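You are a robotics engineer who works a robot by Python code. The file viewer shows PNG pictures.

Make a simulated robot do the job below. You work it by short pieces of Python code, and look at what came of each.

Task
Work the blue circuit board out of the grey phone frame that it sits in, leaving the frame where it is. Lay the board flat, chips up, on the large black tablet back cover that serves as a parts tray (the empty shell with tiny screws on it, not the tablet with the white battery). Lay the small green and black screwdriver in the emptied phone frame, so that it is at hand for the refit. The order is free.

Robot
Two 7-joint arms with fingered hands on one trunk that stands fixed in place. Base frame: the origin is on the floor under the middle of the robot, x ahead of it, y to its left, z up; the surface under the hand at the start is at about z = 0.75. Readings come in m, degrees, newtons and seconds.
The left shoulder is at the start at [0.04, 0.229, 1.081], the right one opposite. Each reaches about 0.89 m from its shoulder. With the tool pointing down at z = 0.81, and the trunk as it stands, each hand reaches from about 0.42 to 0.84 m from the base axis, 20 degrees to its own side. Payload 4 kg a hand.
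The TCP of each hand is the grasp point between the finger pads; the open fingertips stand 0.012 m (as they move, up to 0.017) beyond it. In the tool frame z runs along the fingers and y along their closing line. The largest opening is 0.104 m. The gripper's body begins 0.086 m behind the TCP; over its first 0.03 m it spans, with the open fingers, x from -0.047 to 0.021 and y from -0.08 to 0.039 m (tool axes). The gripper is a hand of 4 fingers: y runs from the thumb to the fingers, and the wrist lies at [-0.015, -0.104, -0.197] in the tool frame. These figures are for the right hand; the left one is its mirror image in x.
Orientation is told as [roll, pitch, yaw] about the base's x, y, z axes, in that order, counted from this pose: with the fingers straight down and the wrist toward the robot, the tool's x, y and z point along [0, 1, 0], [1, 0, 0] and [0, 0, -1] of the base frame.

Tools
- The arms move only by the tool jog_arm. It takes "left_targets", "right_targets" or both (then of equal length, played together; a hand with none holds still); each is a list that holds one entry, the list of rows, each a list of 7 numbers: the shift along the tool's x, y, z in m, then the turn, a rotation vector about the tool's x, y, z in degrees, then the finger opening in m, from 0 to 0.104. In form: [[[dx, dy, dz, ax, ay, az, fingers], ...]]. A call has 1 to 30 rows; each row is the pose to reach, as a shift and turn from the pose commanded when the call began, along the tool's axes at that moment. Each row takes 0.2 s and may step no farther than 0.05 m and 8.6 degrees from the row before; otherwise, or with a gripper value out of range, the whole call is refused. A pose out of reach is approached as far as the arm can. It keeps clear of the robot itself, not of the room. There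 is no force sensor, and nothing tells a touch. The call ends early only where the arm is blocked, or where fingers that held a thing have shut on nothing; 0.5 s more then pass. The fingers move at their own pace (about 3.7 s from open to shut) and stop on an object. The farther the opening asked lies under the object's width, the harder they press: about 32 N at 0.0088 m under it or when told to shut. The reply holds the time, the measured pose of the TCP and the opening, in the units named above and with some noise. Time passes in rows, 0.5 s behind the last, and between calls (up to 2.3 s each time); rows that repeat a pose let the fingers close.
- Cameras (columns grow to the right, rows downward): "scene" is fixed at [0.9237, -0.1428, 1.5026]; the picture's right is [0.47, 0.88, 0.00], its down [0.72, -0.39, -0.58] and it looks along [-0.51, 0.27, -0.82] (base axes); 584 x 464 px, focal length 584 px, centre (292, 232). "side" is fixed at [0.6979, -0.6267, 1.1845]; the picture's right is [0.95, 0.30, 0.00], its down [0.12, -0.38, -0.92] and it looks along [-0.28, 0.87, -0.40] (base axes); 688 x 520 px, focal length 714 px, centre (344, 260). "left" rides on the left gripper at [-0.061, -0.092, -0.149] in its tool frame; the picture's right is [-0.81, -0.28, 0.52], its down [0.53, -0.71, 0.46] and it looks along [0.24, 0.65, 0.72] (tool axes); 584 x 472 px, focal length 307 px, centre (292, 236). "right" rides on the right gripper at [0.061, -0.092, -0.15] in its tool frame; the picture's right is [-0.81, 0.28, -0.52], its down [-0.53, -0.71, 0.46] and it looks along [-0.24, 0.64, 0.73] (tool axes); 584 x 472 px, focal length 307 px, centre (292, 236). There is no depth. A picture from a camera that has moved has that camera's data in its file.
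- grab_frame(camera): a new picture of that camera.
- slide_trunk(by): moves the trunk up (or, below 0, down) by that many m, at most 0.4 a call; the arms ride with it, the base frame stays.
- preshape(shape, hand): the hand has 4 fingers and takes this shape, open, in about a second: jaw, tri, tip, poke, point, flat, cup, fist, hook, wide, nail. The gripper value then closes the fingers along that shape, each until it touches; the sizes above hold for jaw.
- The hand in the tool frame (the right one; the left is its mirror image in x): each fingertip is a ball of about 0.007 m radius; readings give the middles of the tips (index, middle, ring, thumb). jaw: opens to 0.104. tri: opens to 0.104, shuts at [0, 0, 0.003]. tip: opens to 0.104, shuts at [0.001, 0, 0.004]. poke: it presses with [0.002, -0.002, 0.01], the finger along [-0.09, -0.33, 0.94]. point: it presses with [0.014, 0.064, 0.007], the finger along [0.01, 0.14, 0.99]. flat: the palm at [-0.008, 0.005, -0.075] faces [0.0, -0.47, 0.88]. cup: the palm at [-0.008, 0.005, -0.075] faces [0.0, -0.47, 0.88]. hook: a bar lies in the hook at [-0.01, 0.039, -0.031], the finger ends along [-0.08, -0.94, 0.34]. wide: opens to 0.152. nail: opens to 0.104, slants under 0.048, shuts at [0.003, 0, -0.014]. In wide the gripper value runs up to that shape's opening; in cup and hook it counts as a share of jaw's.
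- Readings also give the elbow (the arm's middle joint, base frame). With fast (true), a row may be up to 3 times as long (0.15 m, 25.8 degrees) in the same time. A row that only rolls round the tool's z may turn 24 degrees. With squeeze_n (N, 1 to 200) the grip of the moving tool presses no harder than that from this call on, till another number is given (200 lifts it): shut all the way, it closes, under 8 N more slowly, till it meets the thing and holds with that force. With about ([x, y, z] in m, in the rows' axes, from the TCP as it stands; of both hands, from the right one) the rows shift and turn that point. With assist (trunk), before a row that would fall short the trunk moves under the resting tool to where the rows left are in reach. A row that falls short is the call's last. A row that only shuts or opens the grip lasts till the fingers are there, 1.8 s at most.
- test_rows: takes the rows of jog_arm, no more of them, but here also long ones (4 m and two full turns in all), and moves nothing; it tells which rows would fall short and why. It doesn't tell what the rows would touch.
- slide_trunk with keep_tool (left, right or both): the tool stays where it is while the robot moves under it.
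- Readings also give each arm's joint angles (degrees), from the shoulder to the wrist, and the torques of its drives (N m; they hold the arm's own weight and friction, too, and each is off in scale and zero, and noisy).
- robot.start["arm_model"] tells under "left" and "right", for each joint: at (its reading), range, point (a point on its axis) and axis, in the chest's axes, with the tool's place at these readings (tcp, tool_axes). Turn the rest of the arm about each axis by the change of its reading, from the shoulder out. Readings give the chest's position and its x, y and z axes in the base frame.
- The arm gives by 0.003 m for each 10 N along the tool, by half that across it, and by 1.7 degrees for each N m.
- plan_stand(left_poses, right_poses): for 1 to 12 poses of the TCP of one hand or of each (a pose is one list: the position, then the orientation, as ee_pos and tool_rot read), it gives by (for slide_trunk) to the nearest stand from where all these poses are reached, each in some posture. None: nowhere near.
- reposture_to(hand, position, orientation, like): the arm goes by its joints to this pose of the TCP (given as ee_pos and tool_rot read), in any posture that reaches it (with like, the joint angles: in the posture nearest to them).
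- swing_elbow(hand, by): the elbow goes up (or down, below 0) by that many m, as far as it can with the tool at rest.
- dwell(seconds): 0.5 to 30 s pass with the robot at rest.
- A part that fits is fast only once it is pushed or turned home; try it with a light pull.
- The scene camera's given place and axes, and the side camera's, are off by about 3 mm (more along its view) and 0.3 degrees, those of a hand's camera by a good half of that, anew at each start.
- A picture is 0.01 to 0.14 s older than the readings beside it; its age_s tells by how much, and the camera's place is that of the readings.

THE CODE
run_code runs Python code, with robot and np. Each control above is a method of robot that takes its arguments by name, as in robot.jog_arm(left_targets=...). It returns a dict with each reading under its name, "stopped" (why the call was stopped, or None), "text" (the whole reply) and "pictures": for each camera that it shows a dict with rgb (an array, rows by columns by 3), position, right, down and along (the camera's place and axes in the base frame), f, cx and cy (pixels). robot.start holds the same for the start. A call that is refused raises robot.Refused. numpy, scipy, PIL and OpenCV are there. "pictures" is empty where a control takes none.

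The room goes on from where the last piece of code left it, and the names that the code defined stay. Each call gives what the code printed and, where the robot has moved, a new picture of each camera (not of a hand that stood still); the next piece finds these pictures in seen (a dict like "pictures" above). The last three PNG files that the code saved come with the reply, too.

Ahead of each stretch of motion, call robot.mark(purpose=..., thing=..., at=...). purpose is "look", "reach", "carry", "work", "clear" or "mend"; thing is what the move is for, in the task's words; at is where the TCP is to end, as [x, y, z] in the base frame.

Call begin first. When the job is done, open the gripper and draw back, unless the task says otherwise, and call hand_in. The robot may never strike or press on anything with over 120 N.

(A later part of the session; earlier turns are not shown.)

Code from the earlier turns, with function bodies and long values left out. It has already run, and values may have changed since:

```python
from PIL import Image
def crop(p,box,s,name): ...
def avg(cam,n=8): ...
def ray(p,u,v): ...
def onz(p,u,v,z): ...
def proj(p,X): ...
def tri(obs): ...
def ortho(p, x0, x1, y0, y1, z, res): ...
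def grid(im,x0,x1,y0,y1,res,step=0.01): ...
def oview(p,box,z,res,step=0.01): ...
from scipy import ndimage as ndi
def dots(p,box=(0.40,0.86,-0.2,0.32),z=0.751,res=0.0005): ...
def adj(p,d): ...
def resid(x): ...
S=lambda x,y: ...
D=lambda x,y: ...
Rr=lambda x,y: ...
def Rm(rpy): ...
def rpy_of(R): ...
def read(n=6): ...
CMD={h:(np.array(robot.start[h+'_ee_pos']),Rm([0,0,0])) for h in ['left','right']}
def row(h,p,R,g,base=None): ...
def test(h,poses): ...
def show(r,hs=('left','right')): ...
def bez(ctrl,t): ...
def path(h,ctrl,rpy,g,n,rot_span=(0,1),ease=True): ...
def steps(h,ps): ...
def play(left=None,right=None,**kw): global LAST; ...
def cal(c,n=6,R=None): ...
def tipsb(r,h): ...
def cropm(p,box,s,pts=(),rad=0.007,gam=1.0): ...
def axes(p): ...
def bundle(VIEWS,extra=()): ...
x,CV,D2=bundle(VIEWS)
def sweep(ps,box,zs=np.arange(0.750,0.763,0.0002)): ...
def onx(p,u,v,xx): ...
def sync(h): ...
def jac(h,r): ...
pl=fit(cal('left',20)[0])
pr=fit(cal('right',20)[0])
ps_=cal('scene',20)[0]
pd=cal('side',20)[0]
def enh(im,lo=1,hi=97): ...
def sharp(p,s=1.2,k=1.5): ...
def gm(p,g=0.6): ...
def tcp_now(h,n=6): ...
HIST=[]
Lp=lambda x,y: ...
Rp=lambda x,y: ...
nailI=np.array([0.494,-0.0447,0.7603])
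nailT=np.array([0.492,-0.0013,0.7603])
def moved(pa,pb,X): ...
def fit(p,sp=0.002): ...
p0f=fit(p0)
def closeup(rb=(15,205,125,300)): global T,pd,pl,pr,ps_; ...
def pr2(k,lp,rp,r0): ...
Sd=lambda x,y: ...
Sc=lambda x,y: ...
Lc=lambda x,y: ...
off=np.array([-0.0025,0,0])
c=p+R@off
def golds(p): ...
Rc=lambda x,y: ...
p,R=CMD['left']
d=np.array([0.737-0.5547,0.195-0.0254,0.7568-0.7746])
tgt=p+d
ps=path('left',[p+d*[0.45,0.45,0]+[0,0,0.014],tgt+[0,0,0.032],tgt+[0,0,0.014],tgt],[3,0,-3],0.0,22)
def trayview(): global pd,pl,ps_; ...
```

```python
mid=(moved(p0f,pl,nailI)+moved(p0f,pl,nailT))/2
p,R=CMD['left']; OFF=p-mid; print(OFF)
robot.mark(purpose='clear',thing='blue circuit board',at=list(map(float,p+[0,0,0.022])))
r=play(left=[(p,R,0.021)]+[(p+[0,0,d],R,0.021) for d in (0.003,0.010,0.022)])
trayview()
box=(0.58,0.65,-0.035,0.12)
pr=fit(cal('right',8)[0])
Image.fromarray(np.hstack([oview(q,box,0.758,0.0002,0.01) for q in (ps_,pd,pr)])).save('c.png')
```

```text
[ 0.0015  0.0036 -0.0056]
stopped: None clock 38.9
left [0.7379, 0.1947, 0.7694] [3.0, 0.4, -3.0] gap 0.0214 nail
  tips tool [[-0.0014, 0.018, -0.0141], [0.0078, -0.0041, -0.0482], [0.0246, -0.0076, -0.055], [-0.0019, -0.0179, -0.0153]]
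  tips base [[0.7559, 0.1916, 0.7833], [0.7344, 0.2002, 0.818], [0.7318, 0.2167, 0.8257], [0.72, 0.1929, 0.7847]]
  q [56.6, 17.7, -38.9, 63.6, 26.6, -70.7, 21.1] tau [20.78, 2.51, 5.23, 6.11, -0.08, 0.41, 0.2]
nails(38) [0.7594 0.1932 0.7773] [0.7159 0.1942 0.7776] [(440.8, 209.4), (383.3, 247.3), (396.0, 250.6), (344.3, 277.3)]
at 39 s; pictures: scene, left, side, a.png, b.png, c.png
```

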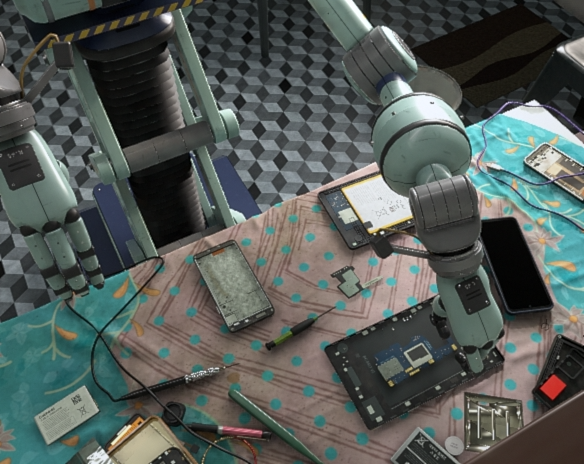

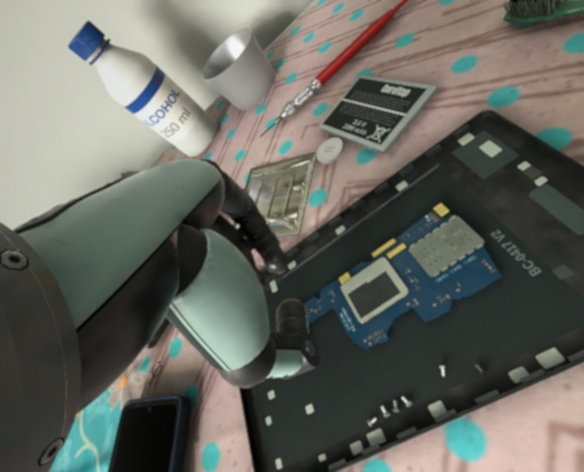

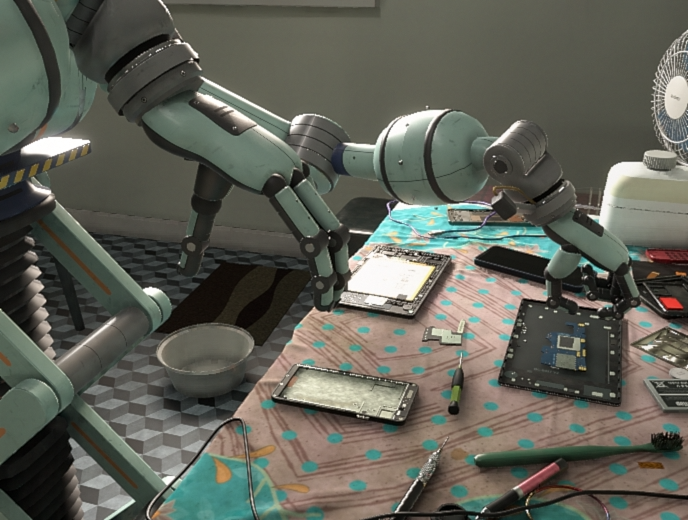

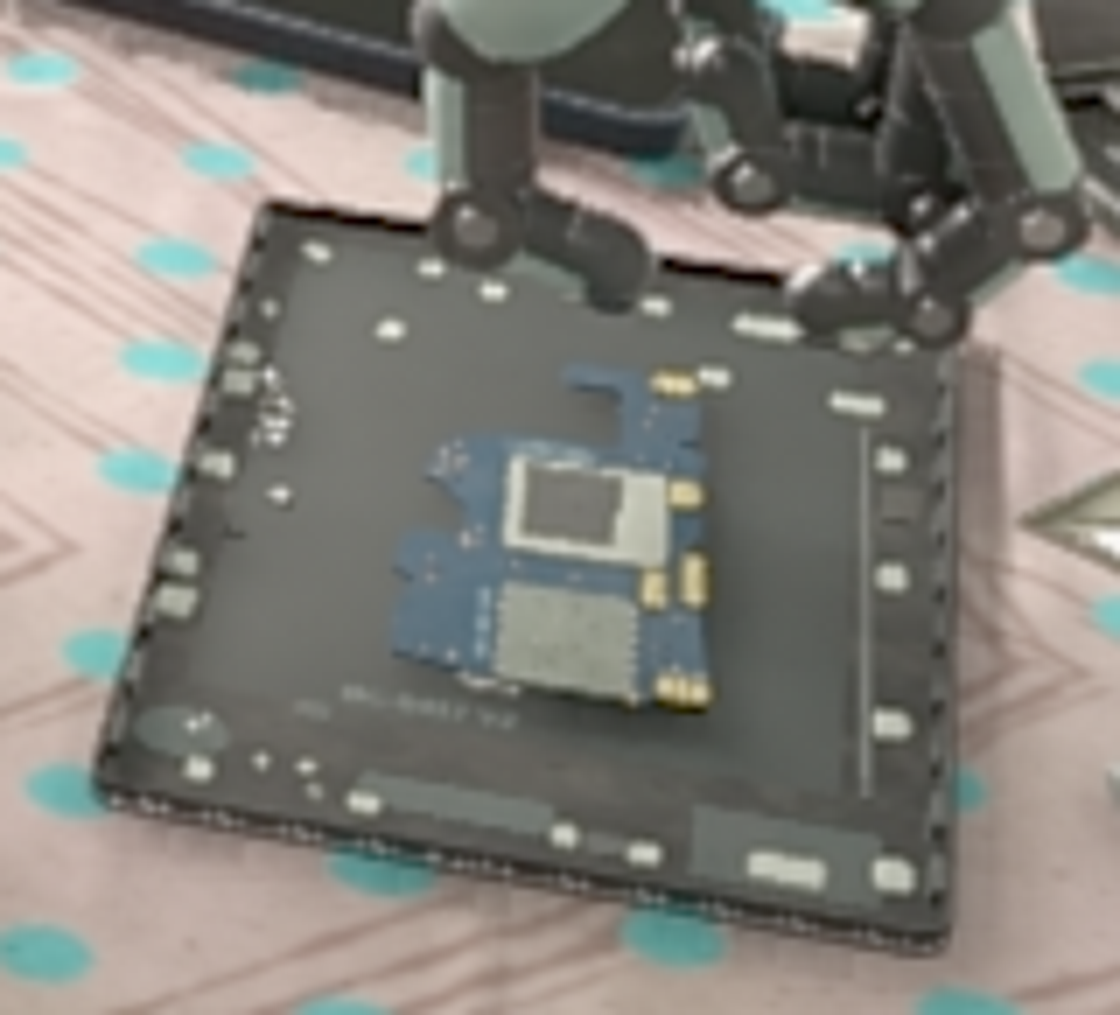

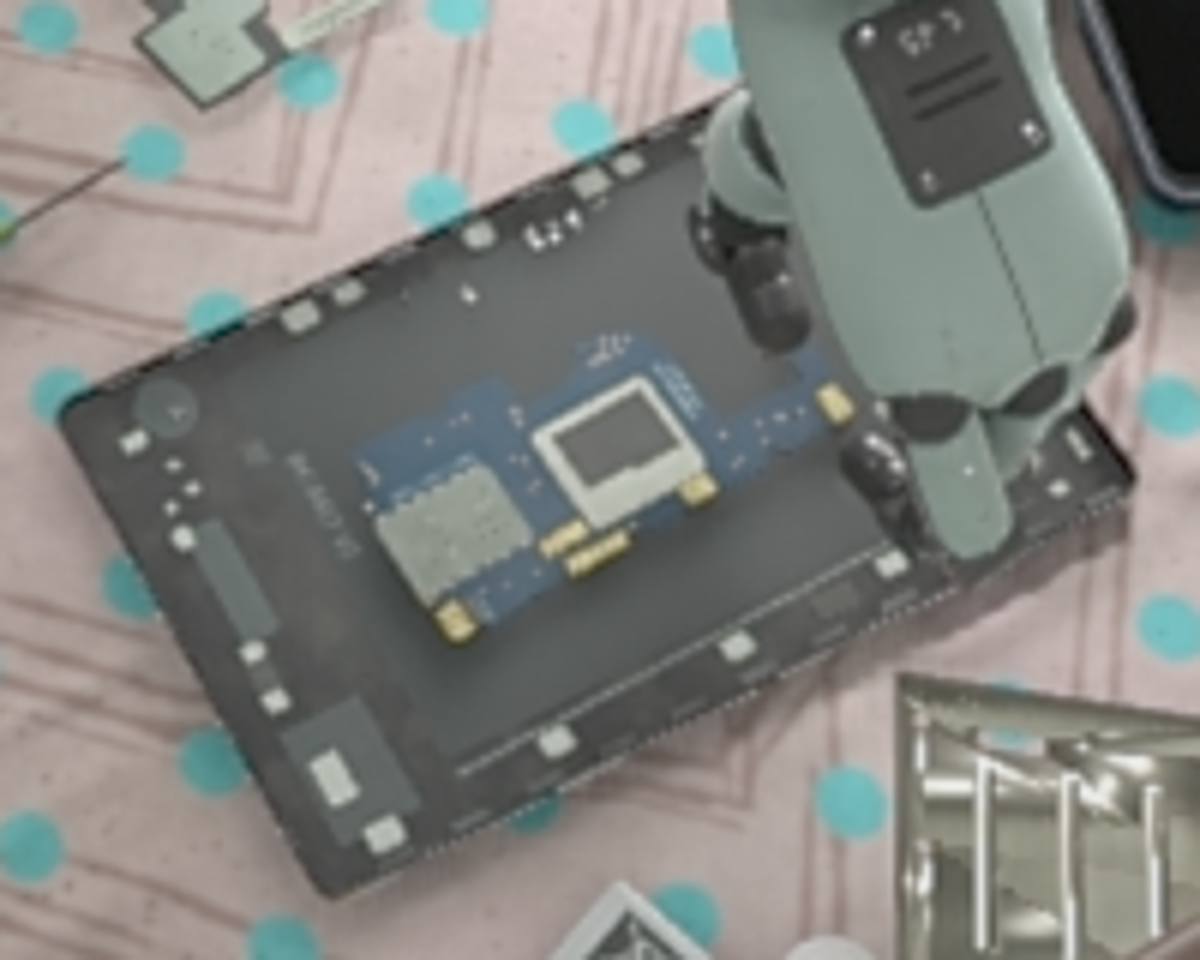

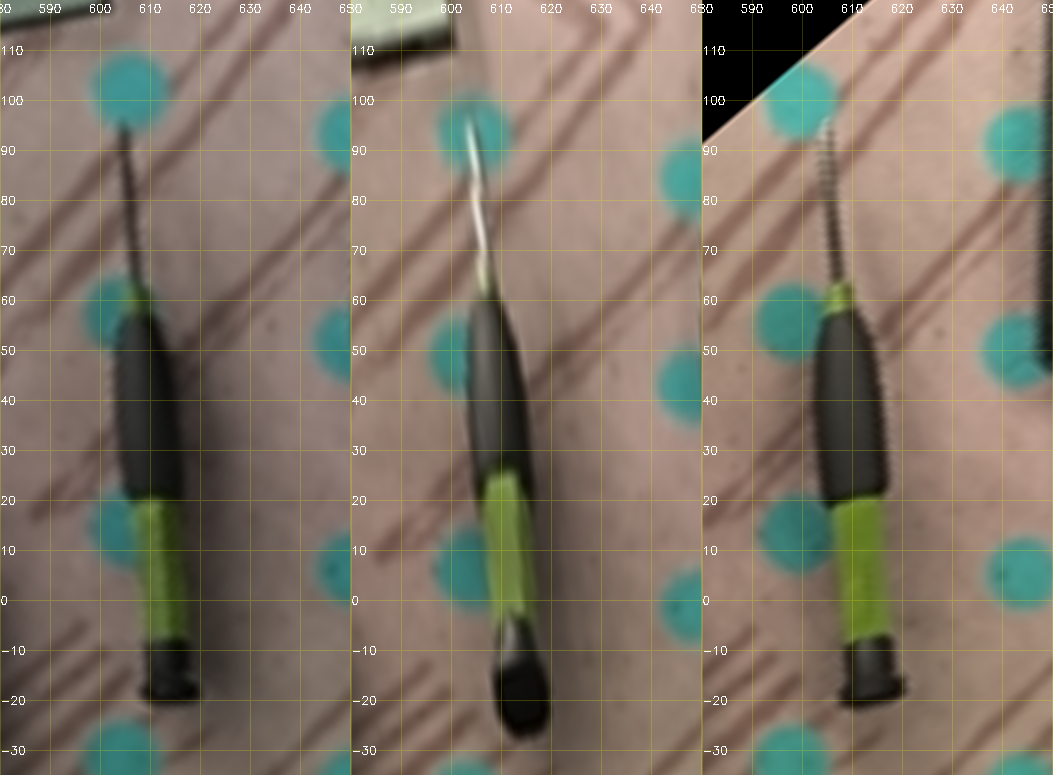

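```python
mid=(moved(p0f,pl,nailI)+moved(p0f,pl,nailT))/2
p,R=CMD['left']; tgt=p+np.array([0.6100,0.031,0.7575])-mid
ps=path('left',[p+(tgt-p)*[0.4,0.4,0]+[0,0,0.025],tgt+[0,0,0.05],tgt+[0,0,0.028],tgt],[0,0,4.7],0.026,14)
print(steps('left',ps),[np.round(q[0]-tgt,4).tolist() for q in ps[-5:]])
robot.mark(purpose='reach',thing='small green and black screwdriver',at=list(map(float,tgt)))
r=play(left=ps); free=r
def sdview():
    global pl,pd,ps_,pr,mid
    pl=fit(cal('left',8)[0]); pd=cal('side',8)[0]; ps_=cal('scene',8)[0]; pr=fit(cal('right',8)[0])
    mid=(moved(p0f,pl,nailI)+moved(p0f,pl,nailT))/2; print('mid',mid)
    def around(q,w,h,s):
        u,v=proj(q,mid).astype(int); u=max(u,w); return cropm(q,(u-w,v-h,u+w,v+h),s,(),gam=0.6)
    Image.fromarray(np.hstack([around(pd,80,55,6),around(ps_,55,55,6)])).save('a.png')
    Image.fromarray(np.hstack([cropm(pl,(220,200,380,380),5,(),gam=0.6),around(pr,80,90,5)])).save('b.png')
sdview()
```

```text
(np.float64(0.029902008030222686), np.float64(0.804145169408808)) [[0.0029, 0.0037, 0.0223], [0.0009, 0.0011, 0.0153], [0.0002, 0.0002, 0.0089], [0.0, 0.0, 0.0037], [0.0, 0.0, 0.0]]
stopped: None clock 42.2
left [0.6111, 0.0326, 0.7489] [0.2, 0.2, 4.9] gap 0.0259 nail
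  tips tool [[-0.0011, 0.0197, -0.0134], [0.0078, -0.0041, -0.0482], [0.0246, -0.0076, -0.055], [-0.0017, -0.0213, -0.0149]]
  tips base [[0.6309, 0.0331, 0.7622], [0.6065, 0.0399, 0.7971], [0.6016, 0.0563, 0.804], [0.5901, 0.029, 0.7639]]
  q [44.5, 9.3, -47.2, 90.6, 9.4, -90.8, 50.3] tau [17.25, -1.67, 4.98, 5.92, -0.46, 0.34, 0.26]
mid [0.6102 0.0316 0.7583]
at 42 s; pictures: scene, left, side, a.png, b.png
```

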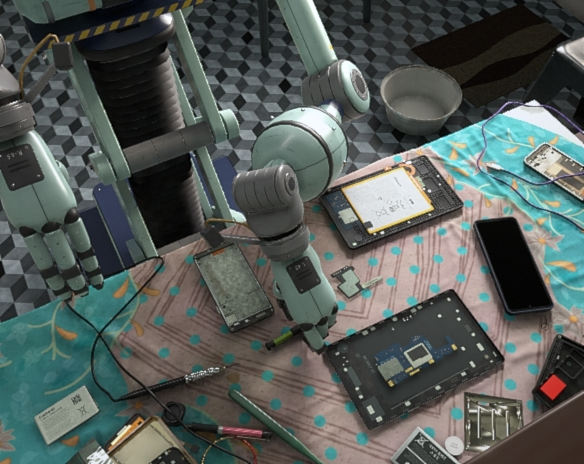

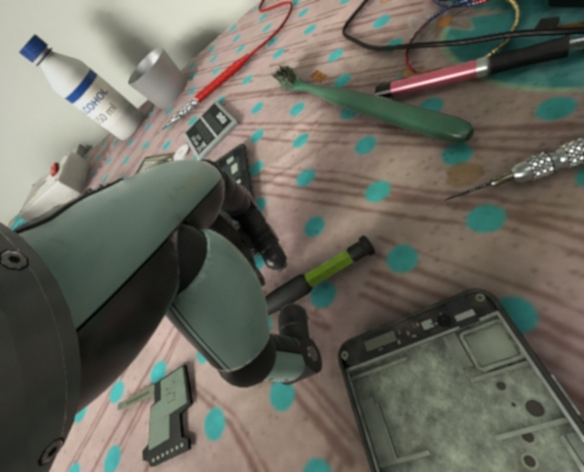

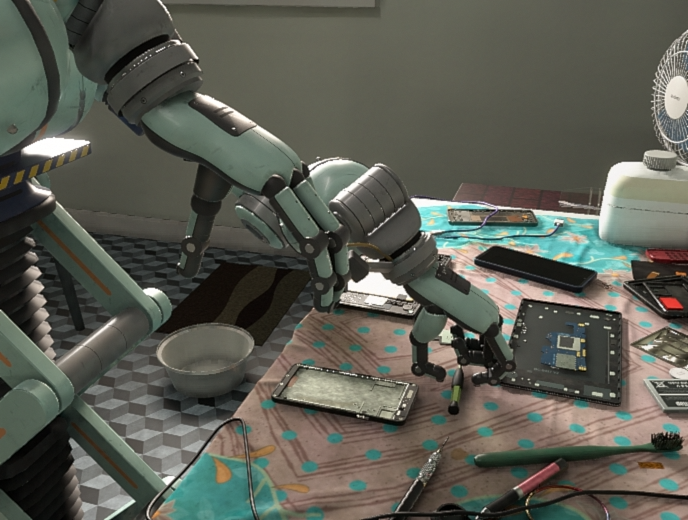

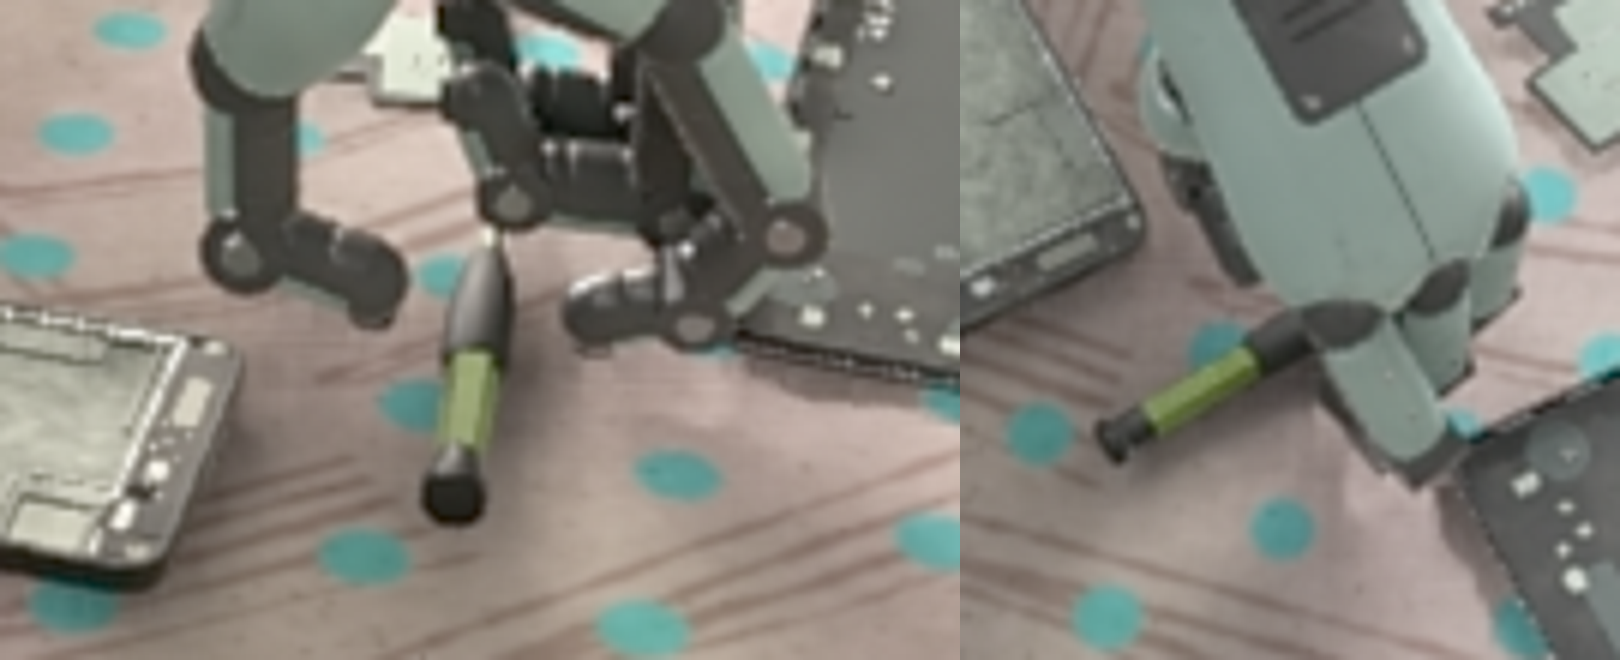

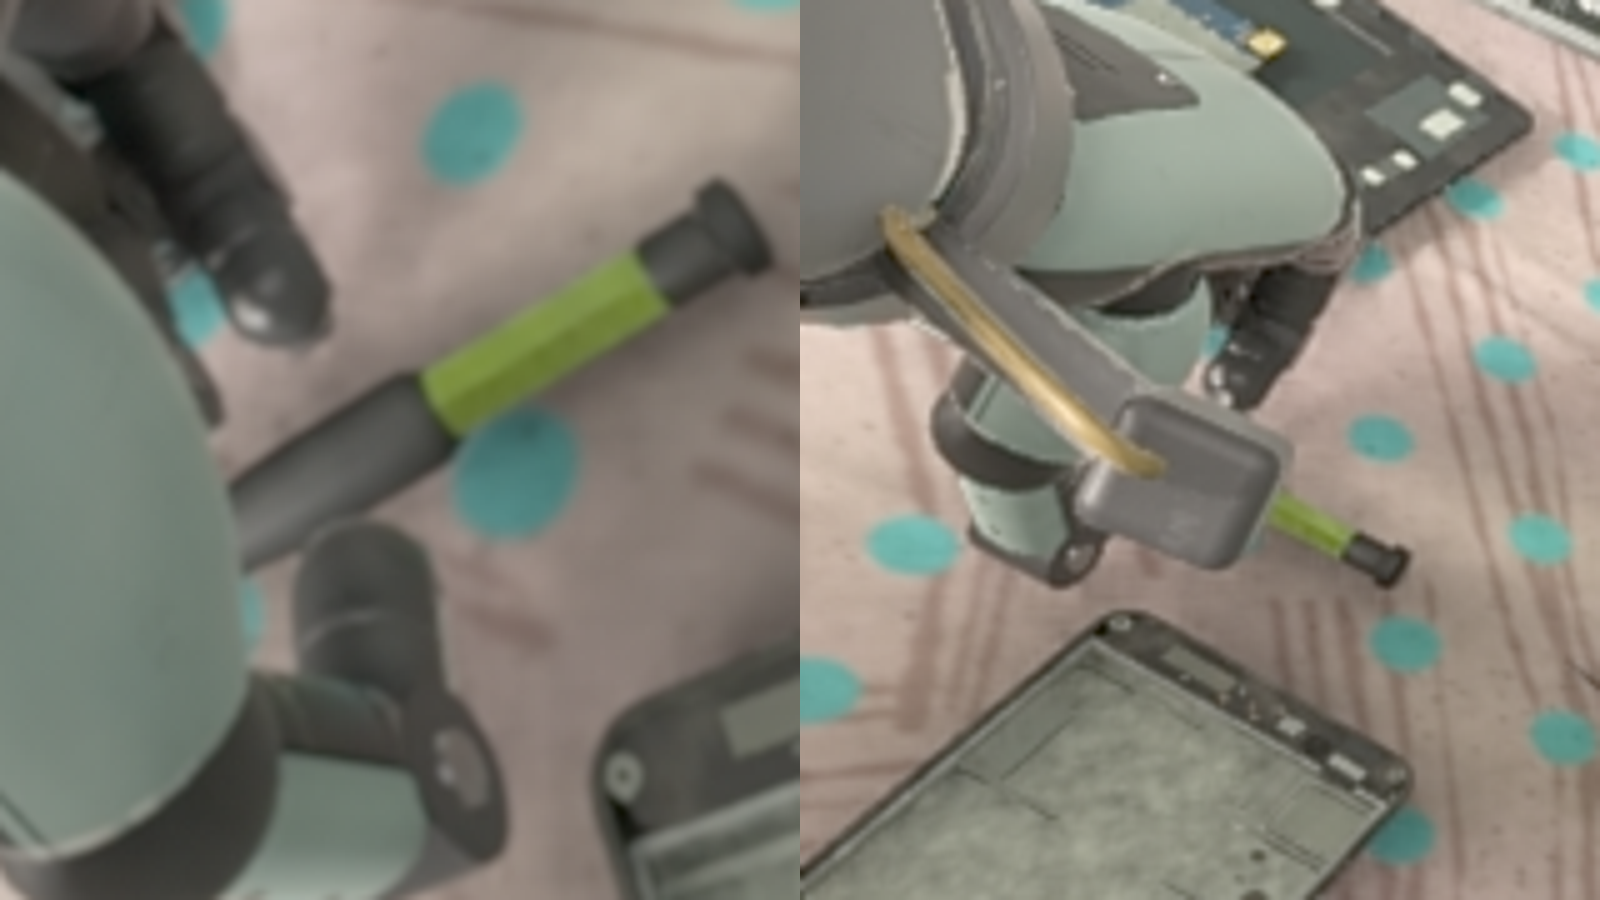

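```python
p,R=CMD['left']; tgt=p+[-0.0003,-0.0005,-0.0062]
robot.mark(purpose='reach',thing='small green and black screwdriver',at=list(map(float,tgt)))
r=play(left=[(p+(tgt-p)*s,R,0.026) for s in (0.45,0.8,1)]+[(tgt,R,0.0)],squeeze_n=5)
print(np.array(r['left_joint torques'])-free['left_joint torques'])
sdview()
```

```text
stopped: None clock 44.4
left [0.6102, 0.0336, 0.7442] [0.2, 0.2, 4.7] gap 0.0088 nail
  tips tool [[-0.0038, 0.0101, -0.013], [0.0077, -0.0032, -0.0525], [0.0257, -0.0073, -0.0587], [-0.0029, -0.0141, -0.015]]
  tips base [[0.6206, 0.0306, 0.7572], [0.6066, 0.0408, 0.7967], [0.601, 0.0584, 0.803], [0.5964, 0.0295, 0.7592]]
  q [44.0, 9.4, -47.4, 90.3, 9.1, -90.1, 50.5] tau [17.22, -1.54, 4.7, 5.72, -0.21, 0.15, 0.19]
[-0.03  0.13 -0.28 -0.2   0.25 -0.19 -0.07]
mid [0.6097 0.0314 0.7532]
at 44 s; pictures: scene, left, side, a.png, b.png
```

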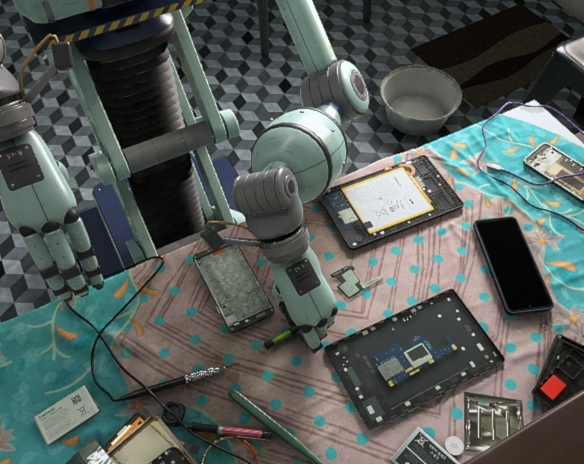

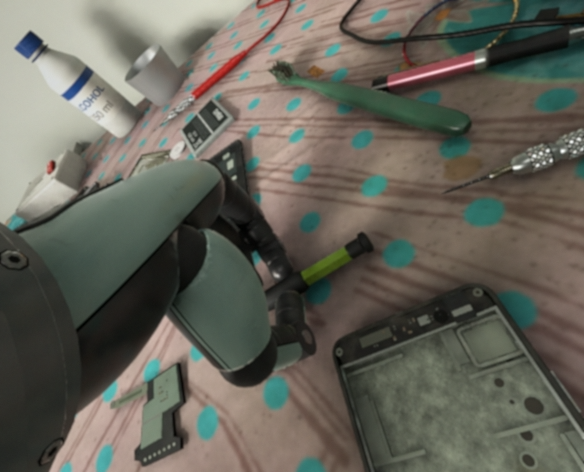

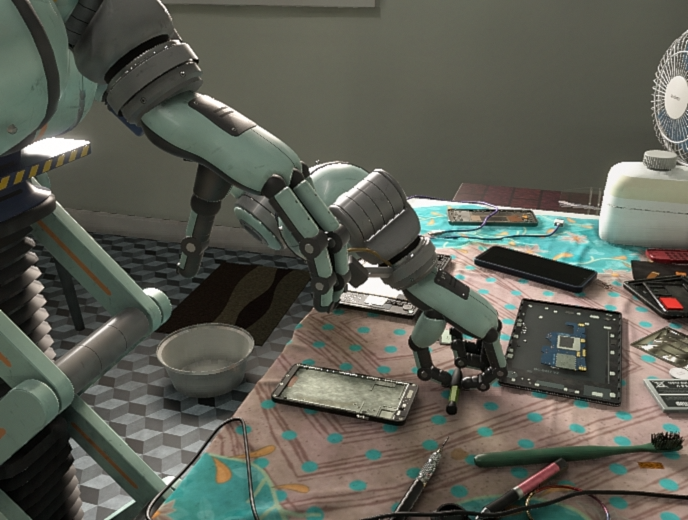

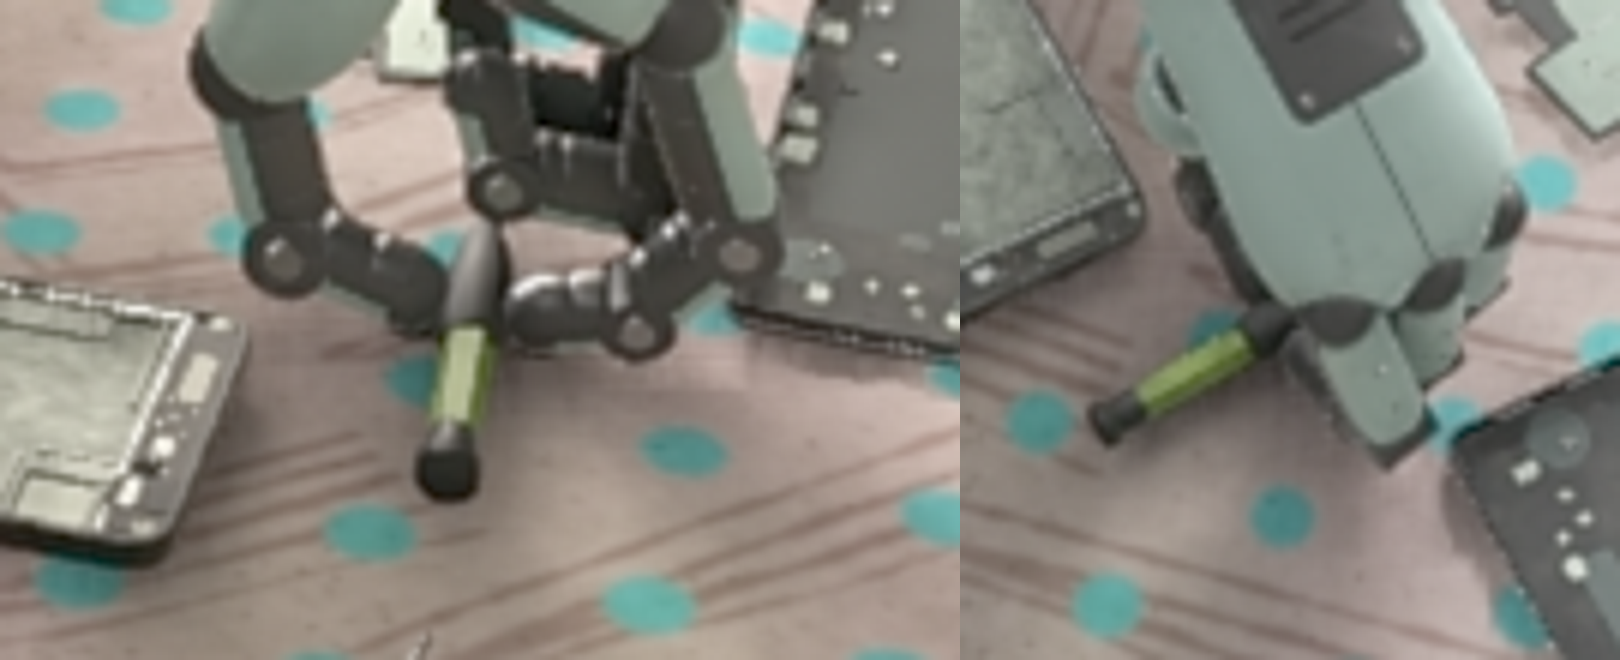

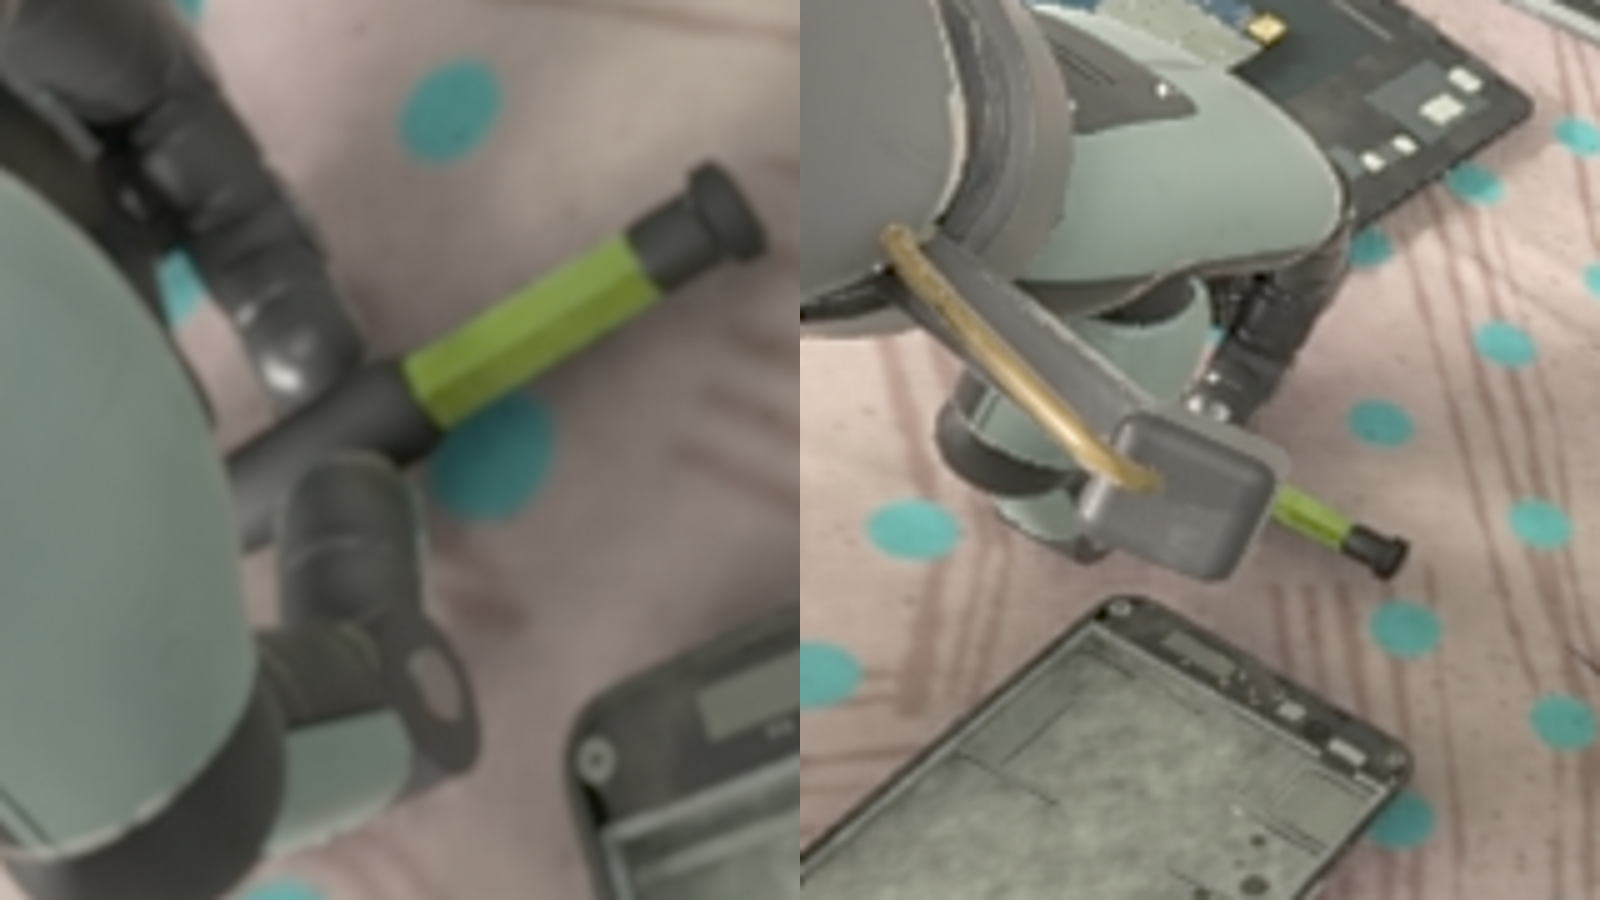

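```python
GRIP=(pl,mid.copy())
p,R=CMD['left']
robot.mark(purpose='carry',thing='small green and black screwdriver',at=list(map(float,p+[0,0,0.026])))
r=play(left=[(p+[0,0,d],R,0.0) for d in (0.002,0.006,0.012,0.020,0.026)])
sdview()
box=(0.42,0.58,-0.062,0.025)
ims=[oview(gm(q),box,0.7555,0.0002) for q in [ps_,pd,pr,sharp(GRIP[0])]]
Image.fromarray(np.vstack([np.hstack(ims[:2]),np.hstack(ims[2:])])).save('c.png')
```

```text
stopped: None clock 45.9
left [0.6113, 0.0324, 0.7698] [0.2, 0.2, 4.7] gap 0.0083 nail
  tips tool [[-0.0038, 0.0099, -0.014], [0.0081, -0.0027, -0.0573], [0.0256, -0.0045, -0.0638], [-0.0029, -0.0141, -0.015]]
  tips base [[0.6215, 0.0294, 0.7838], [0.6082, 0.0401, 0.8271], [0.605, 0.0573, 0.8337], [0.5975, 0.0283, 0.7848]]
  q [46.3, 9.4, -47.2, 91.7, 10.8, -93.1, 50.5] tau [18.07, -1.87, 5.36, 5.49, -0.35, 0.26, 0.19]
mid [0.6104 0.0309 0.778 ]
at 46 s; pictures: scene, left, side, a.png, b.png, c.png
```

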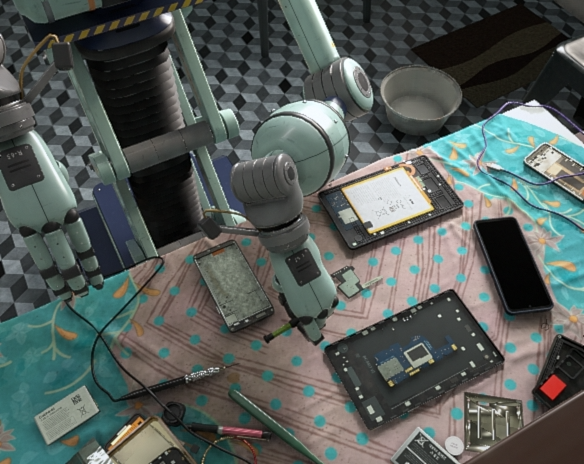

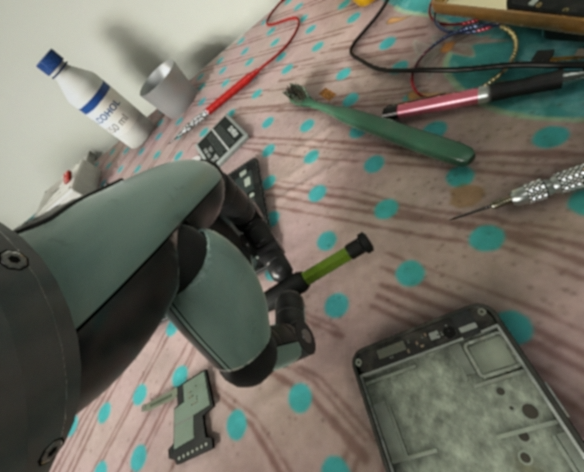

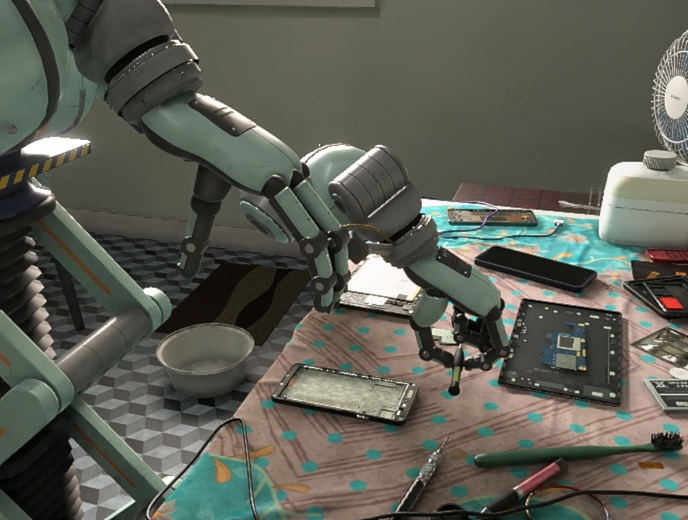

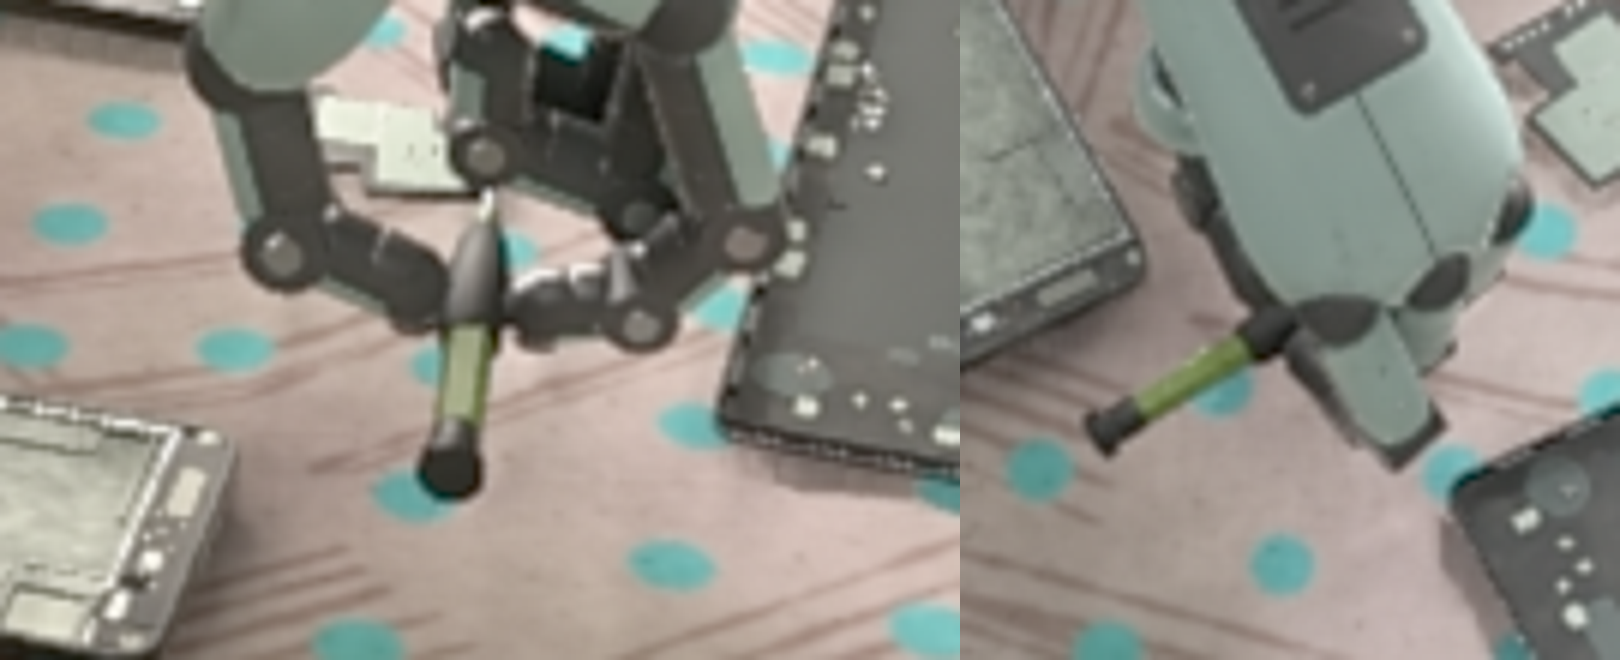

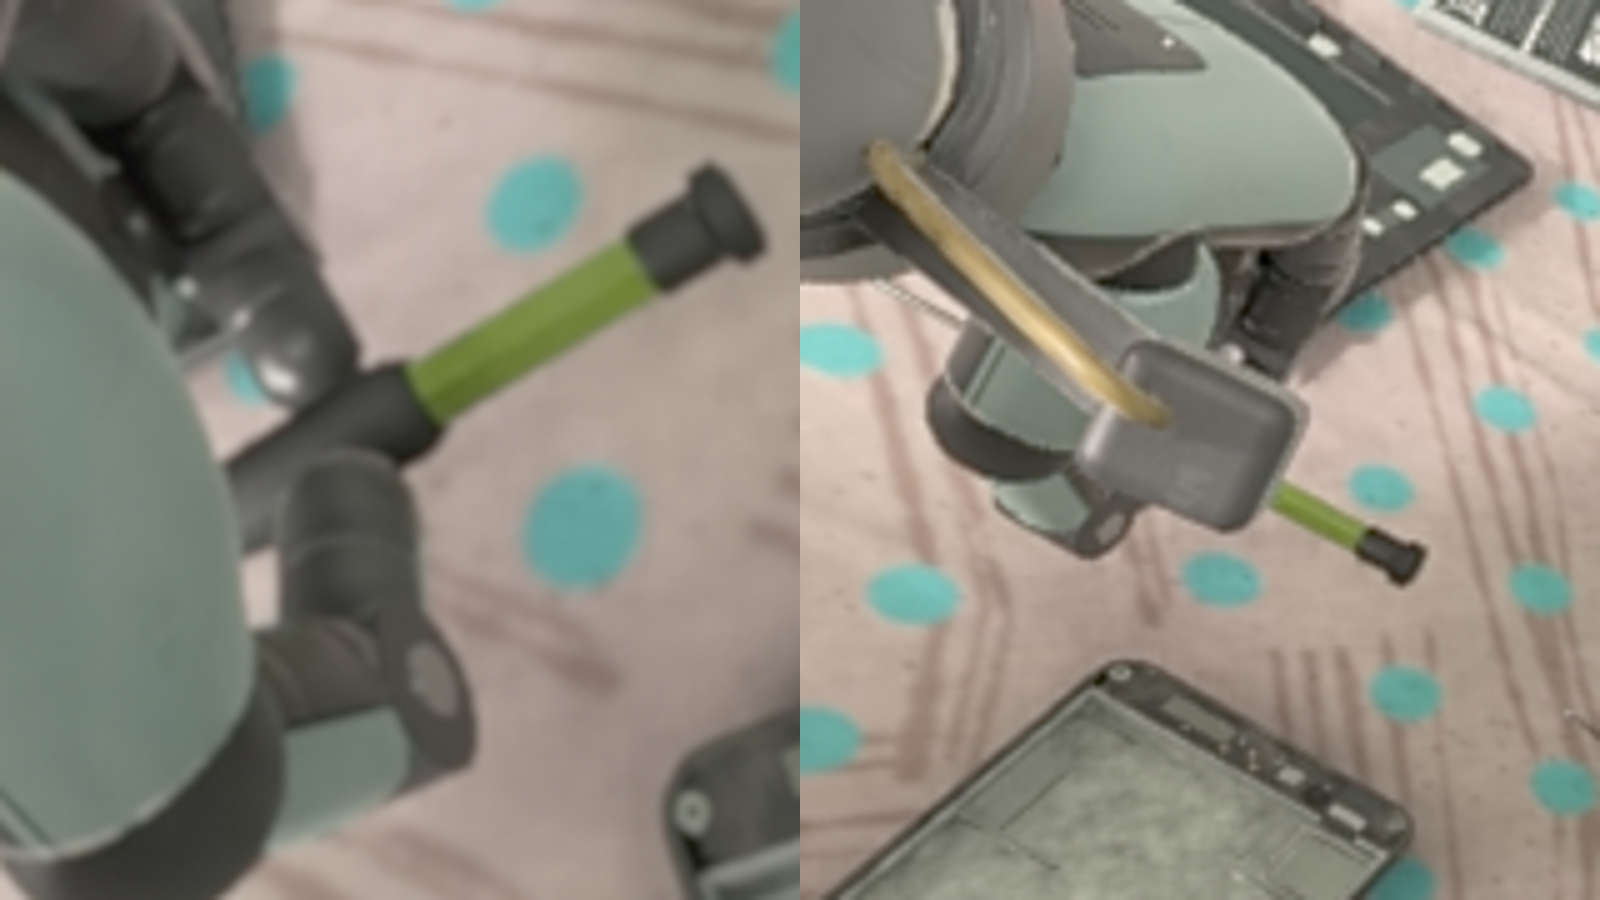

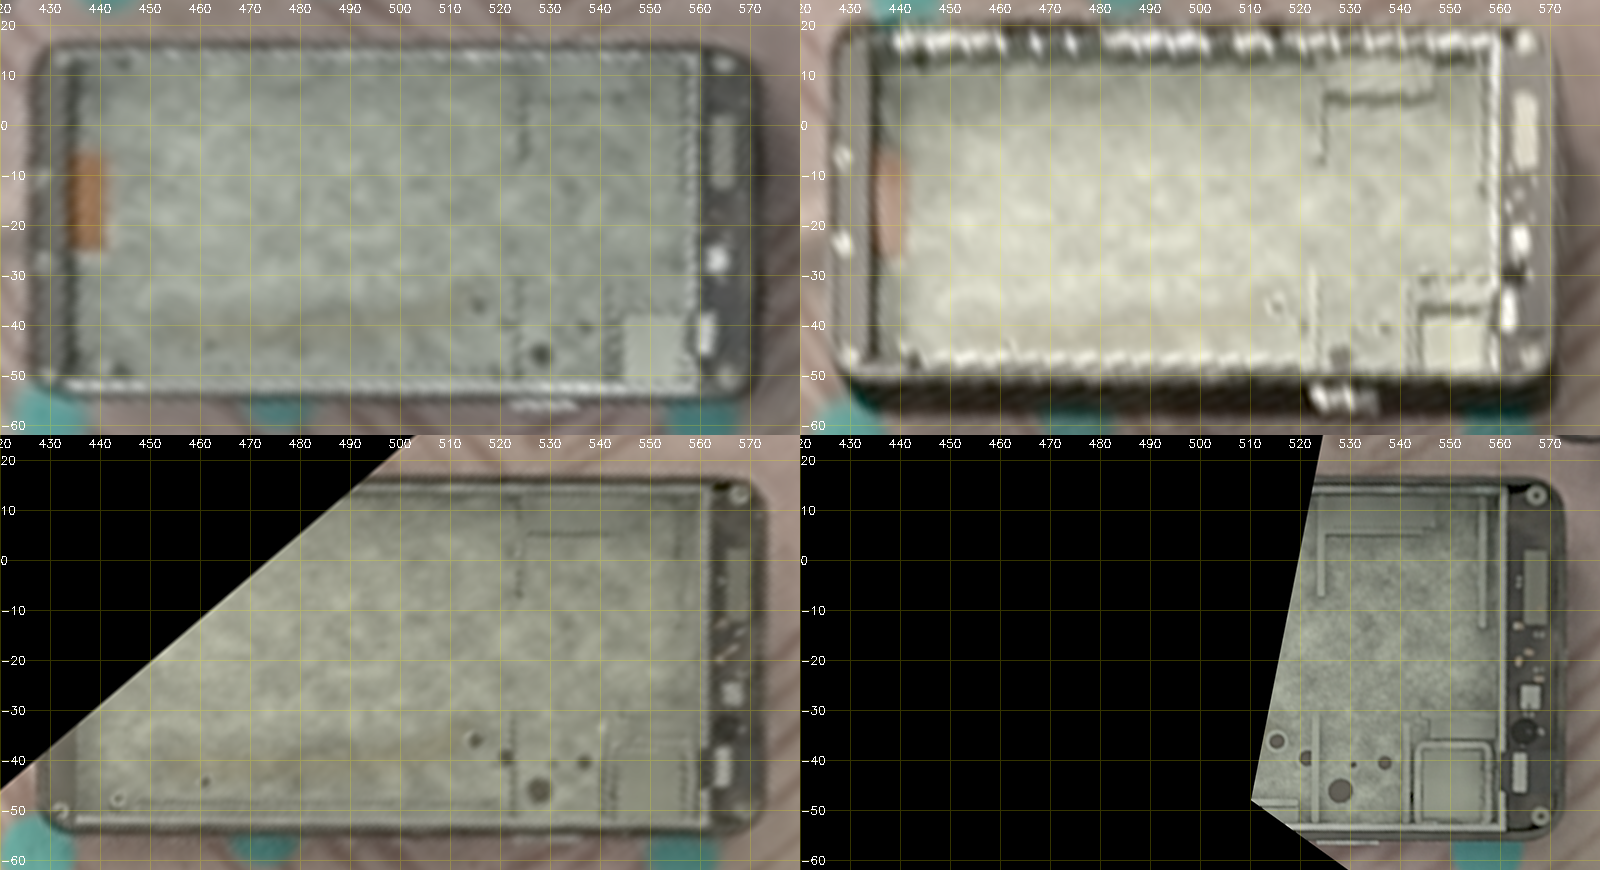

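```python
p,R=CMD['left']; off=np.array([-0.0015,0,0]); R1=Rm([0,0,-76])
tgt=p+R@off+np.array([0.4928,-0.020,0.7570])-mid-R1@off
ps=path('left',[p+(tgt-p)*[0.4,0.4,0]+[0,0,0.014],tgt+[0,0,0.038],tgt+[0,0,0.022],tgt],[0,0,-76],0.0,20,rot_span=(0,0.8))
print(steps('left',ps),robot.test_rows(left_targets=[[row('left',*q) for q in ps]])['text'])
robot.mark(purpose='carry',thing='small green and black screwdriver',at=list(map(float,tgt)))
r=play(left=ps)
sdview()
ims=[oview(gm(q),box,0.7613,0.0002) for q in [ps_,pd,pr,sharp(pl)]]
Image.fromarray(np.vstack([np.hstack(ims[:2]),np.hstack(ims[2:])])).save('c.png')
```

```text
(np.float64(0.012885707768288426), np.float64(6.893918664803337)) every row is in reach
left fingertips at the last pose, as now bent (base frame): [[0.494, -0.03, 0.763], [0.502, -0.015, 0.806], [0.518, -0.009, 0.813], [0.488, -0.007, 0.764]]
stopped: None clock 50.1
left [0.4939, -0.0193, 0.7488] [-0.5, -0.2, -75.9] gap 0.0083 nail
  tips tool [[-0.0038, 0.0099, -0.014], [0.0081, -0.0027, -0.0573], [0.0256, -0.0045, -0.0638], [-0.0029, -0.0141, -0.015]]
  tips base [[0.4927, -0.0298, 0.7629], [0.5015, -0.0144, 0.806], [0.5181, -0.0083, 0.8124], [0.4878, -0.0062, 0.7638]]
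  q [44.8, 20.2, -51.4, 99.5, 60.5, -75.3, -18.8] tau [15.93, 0.2, 6.29, 5.01, 0.28, 0.61, 0.19]
mid [ 0.4921 -0.0188  0.7577]
at 50 s; pictures: scene, left, side, a.png, b.png, c.png
```

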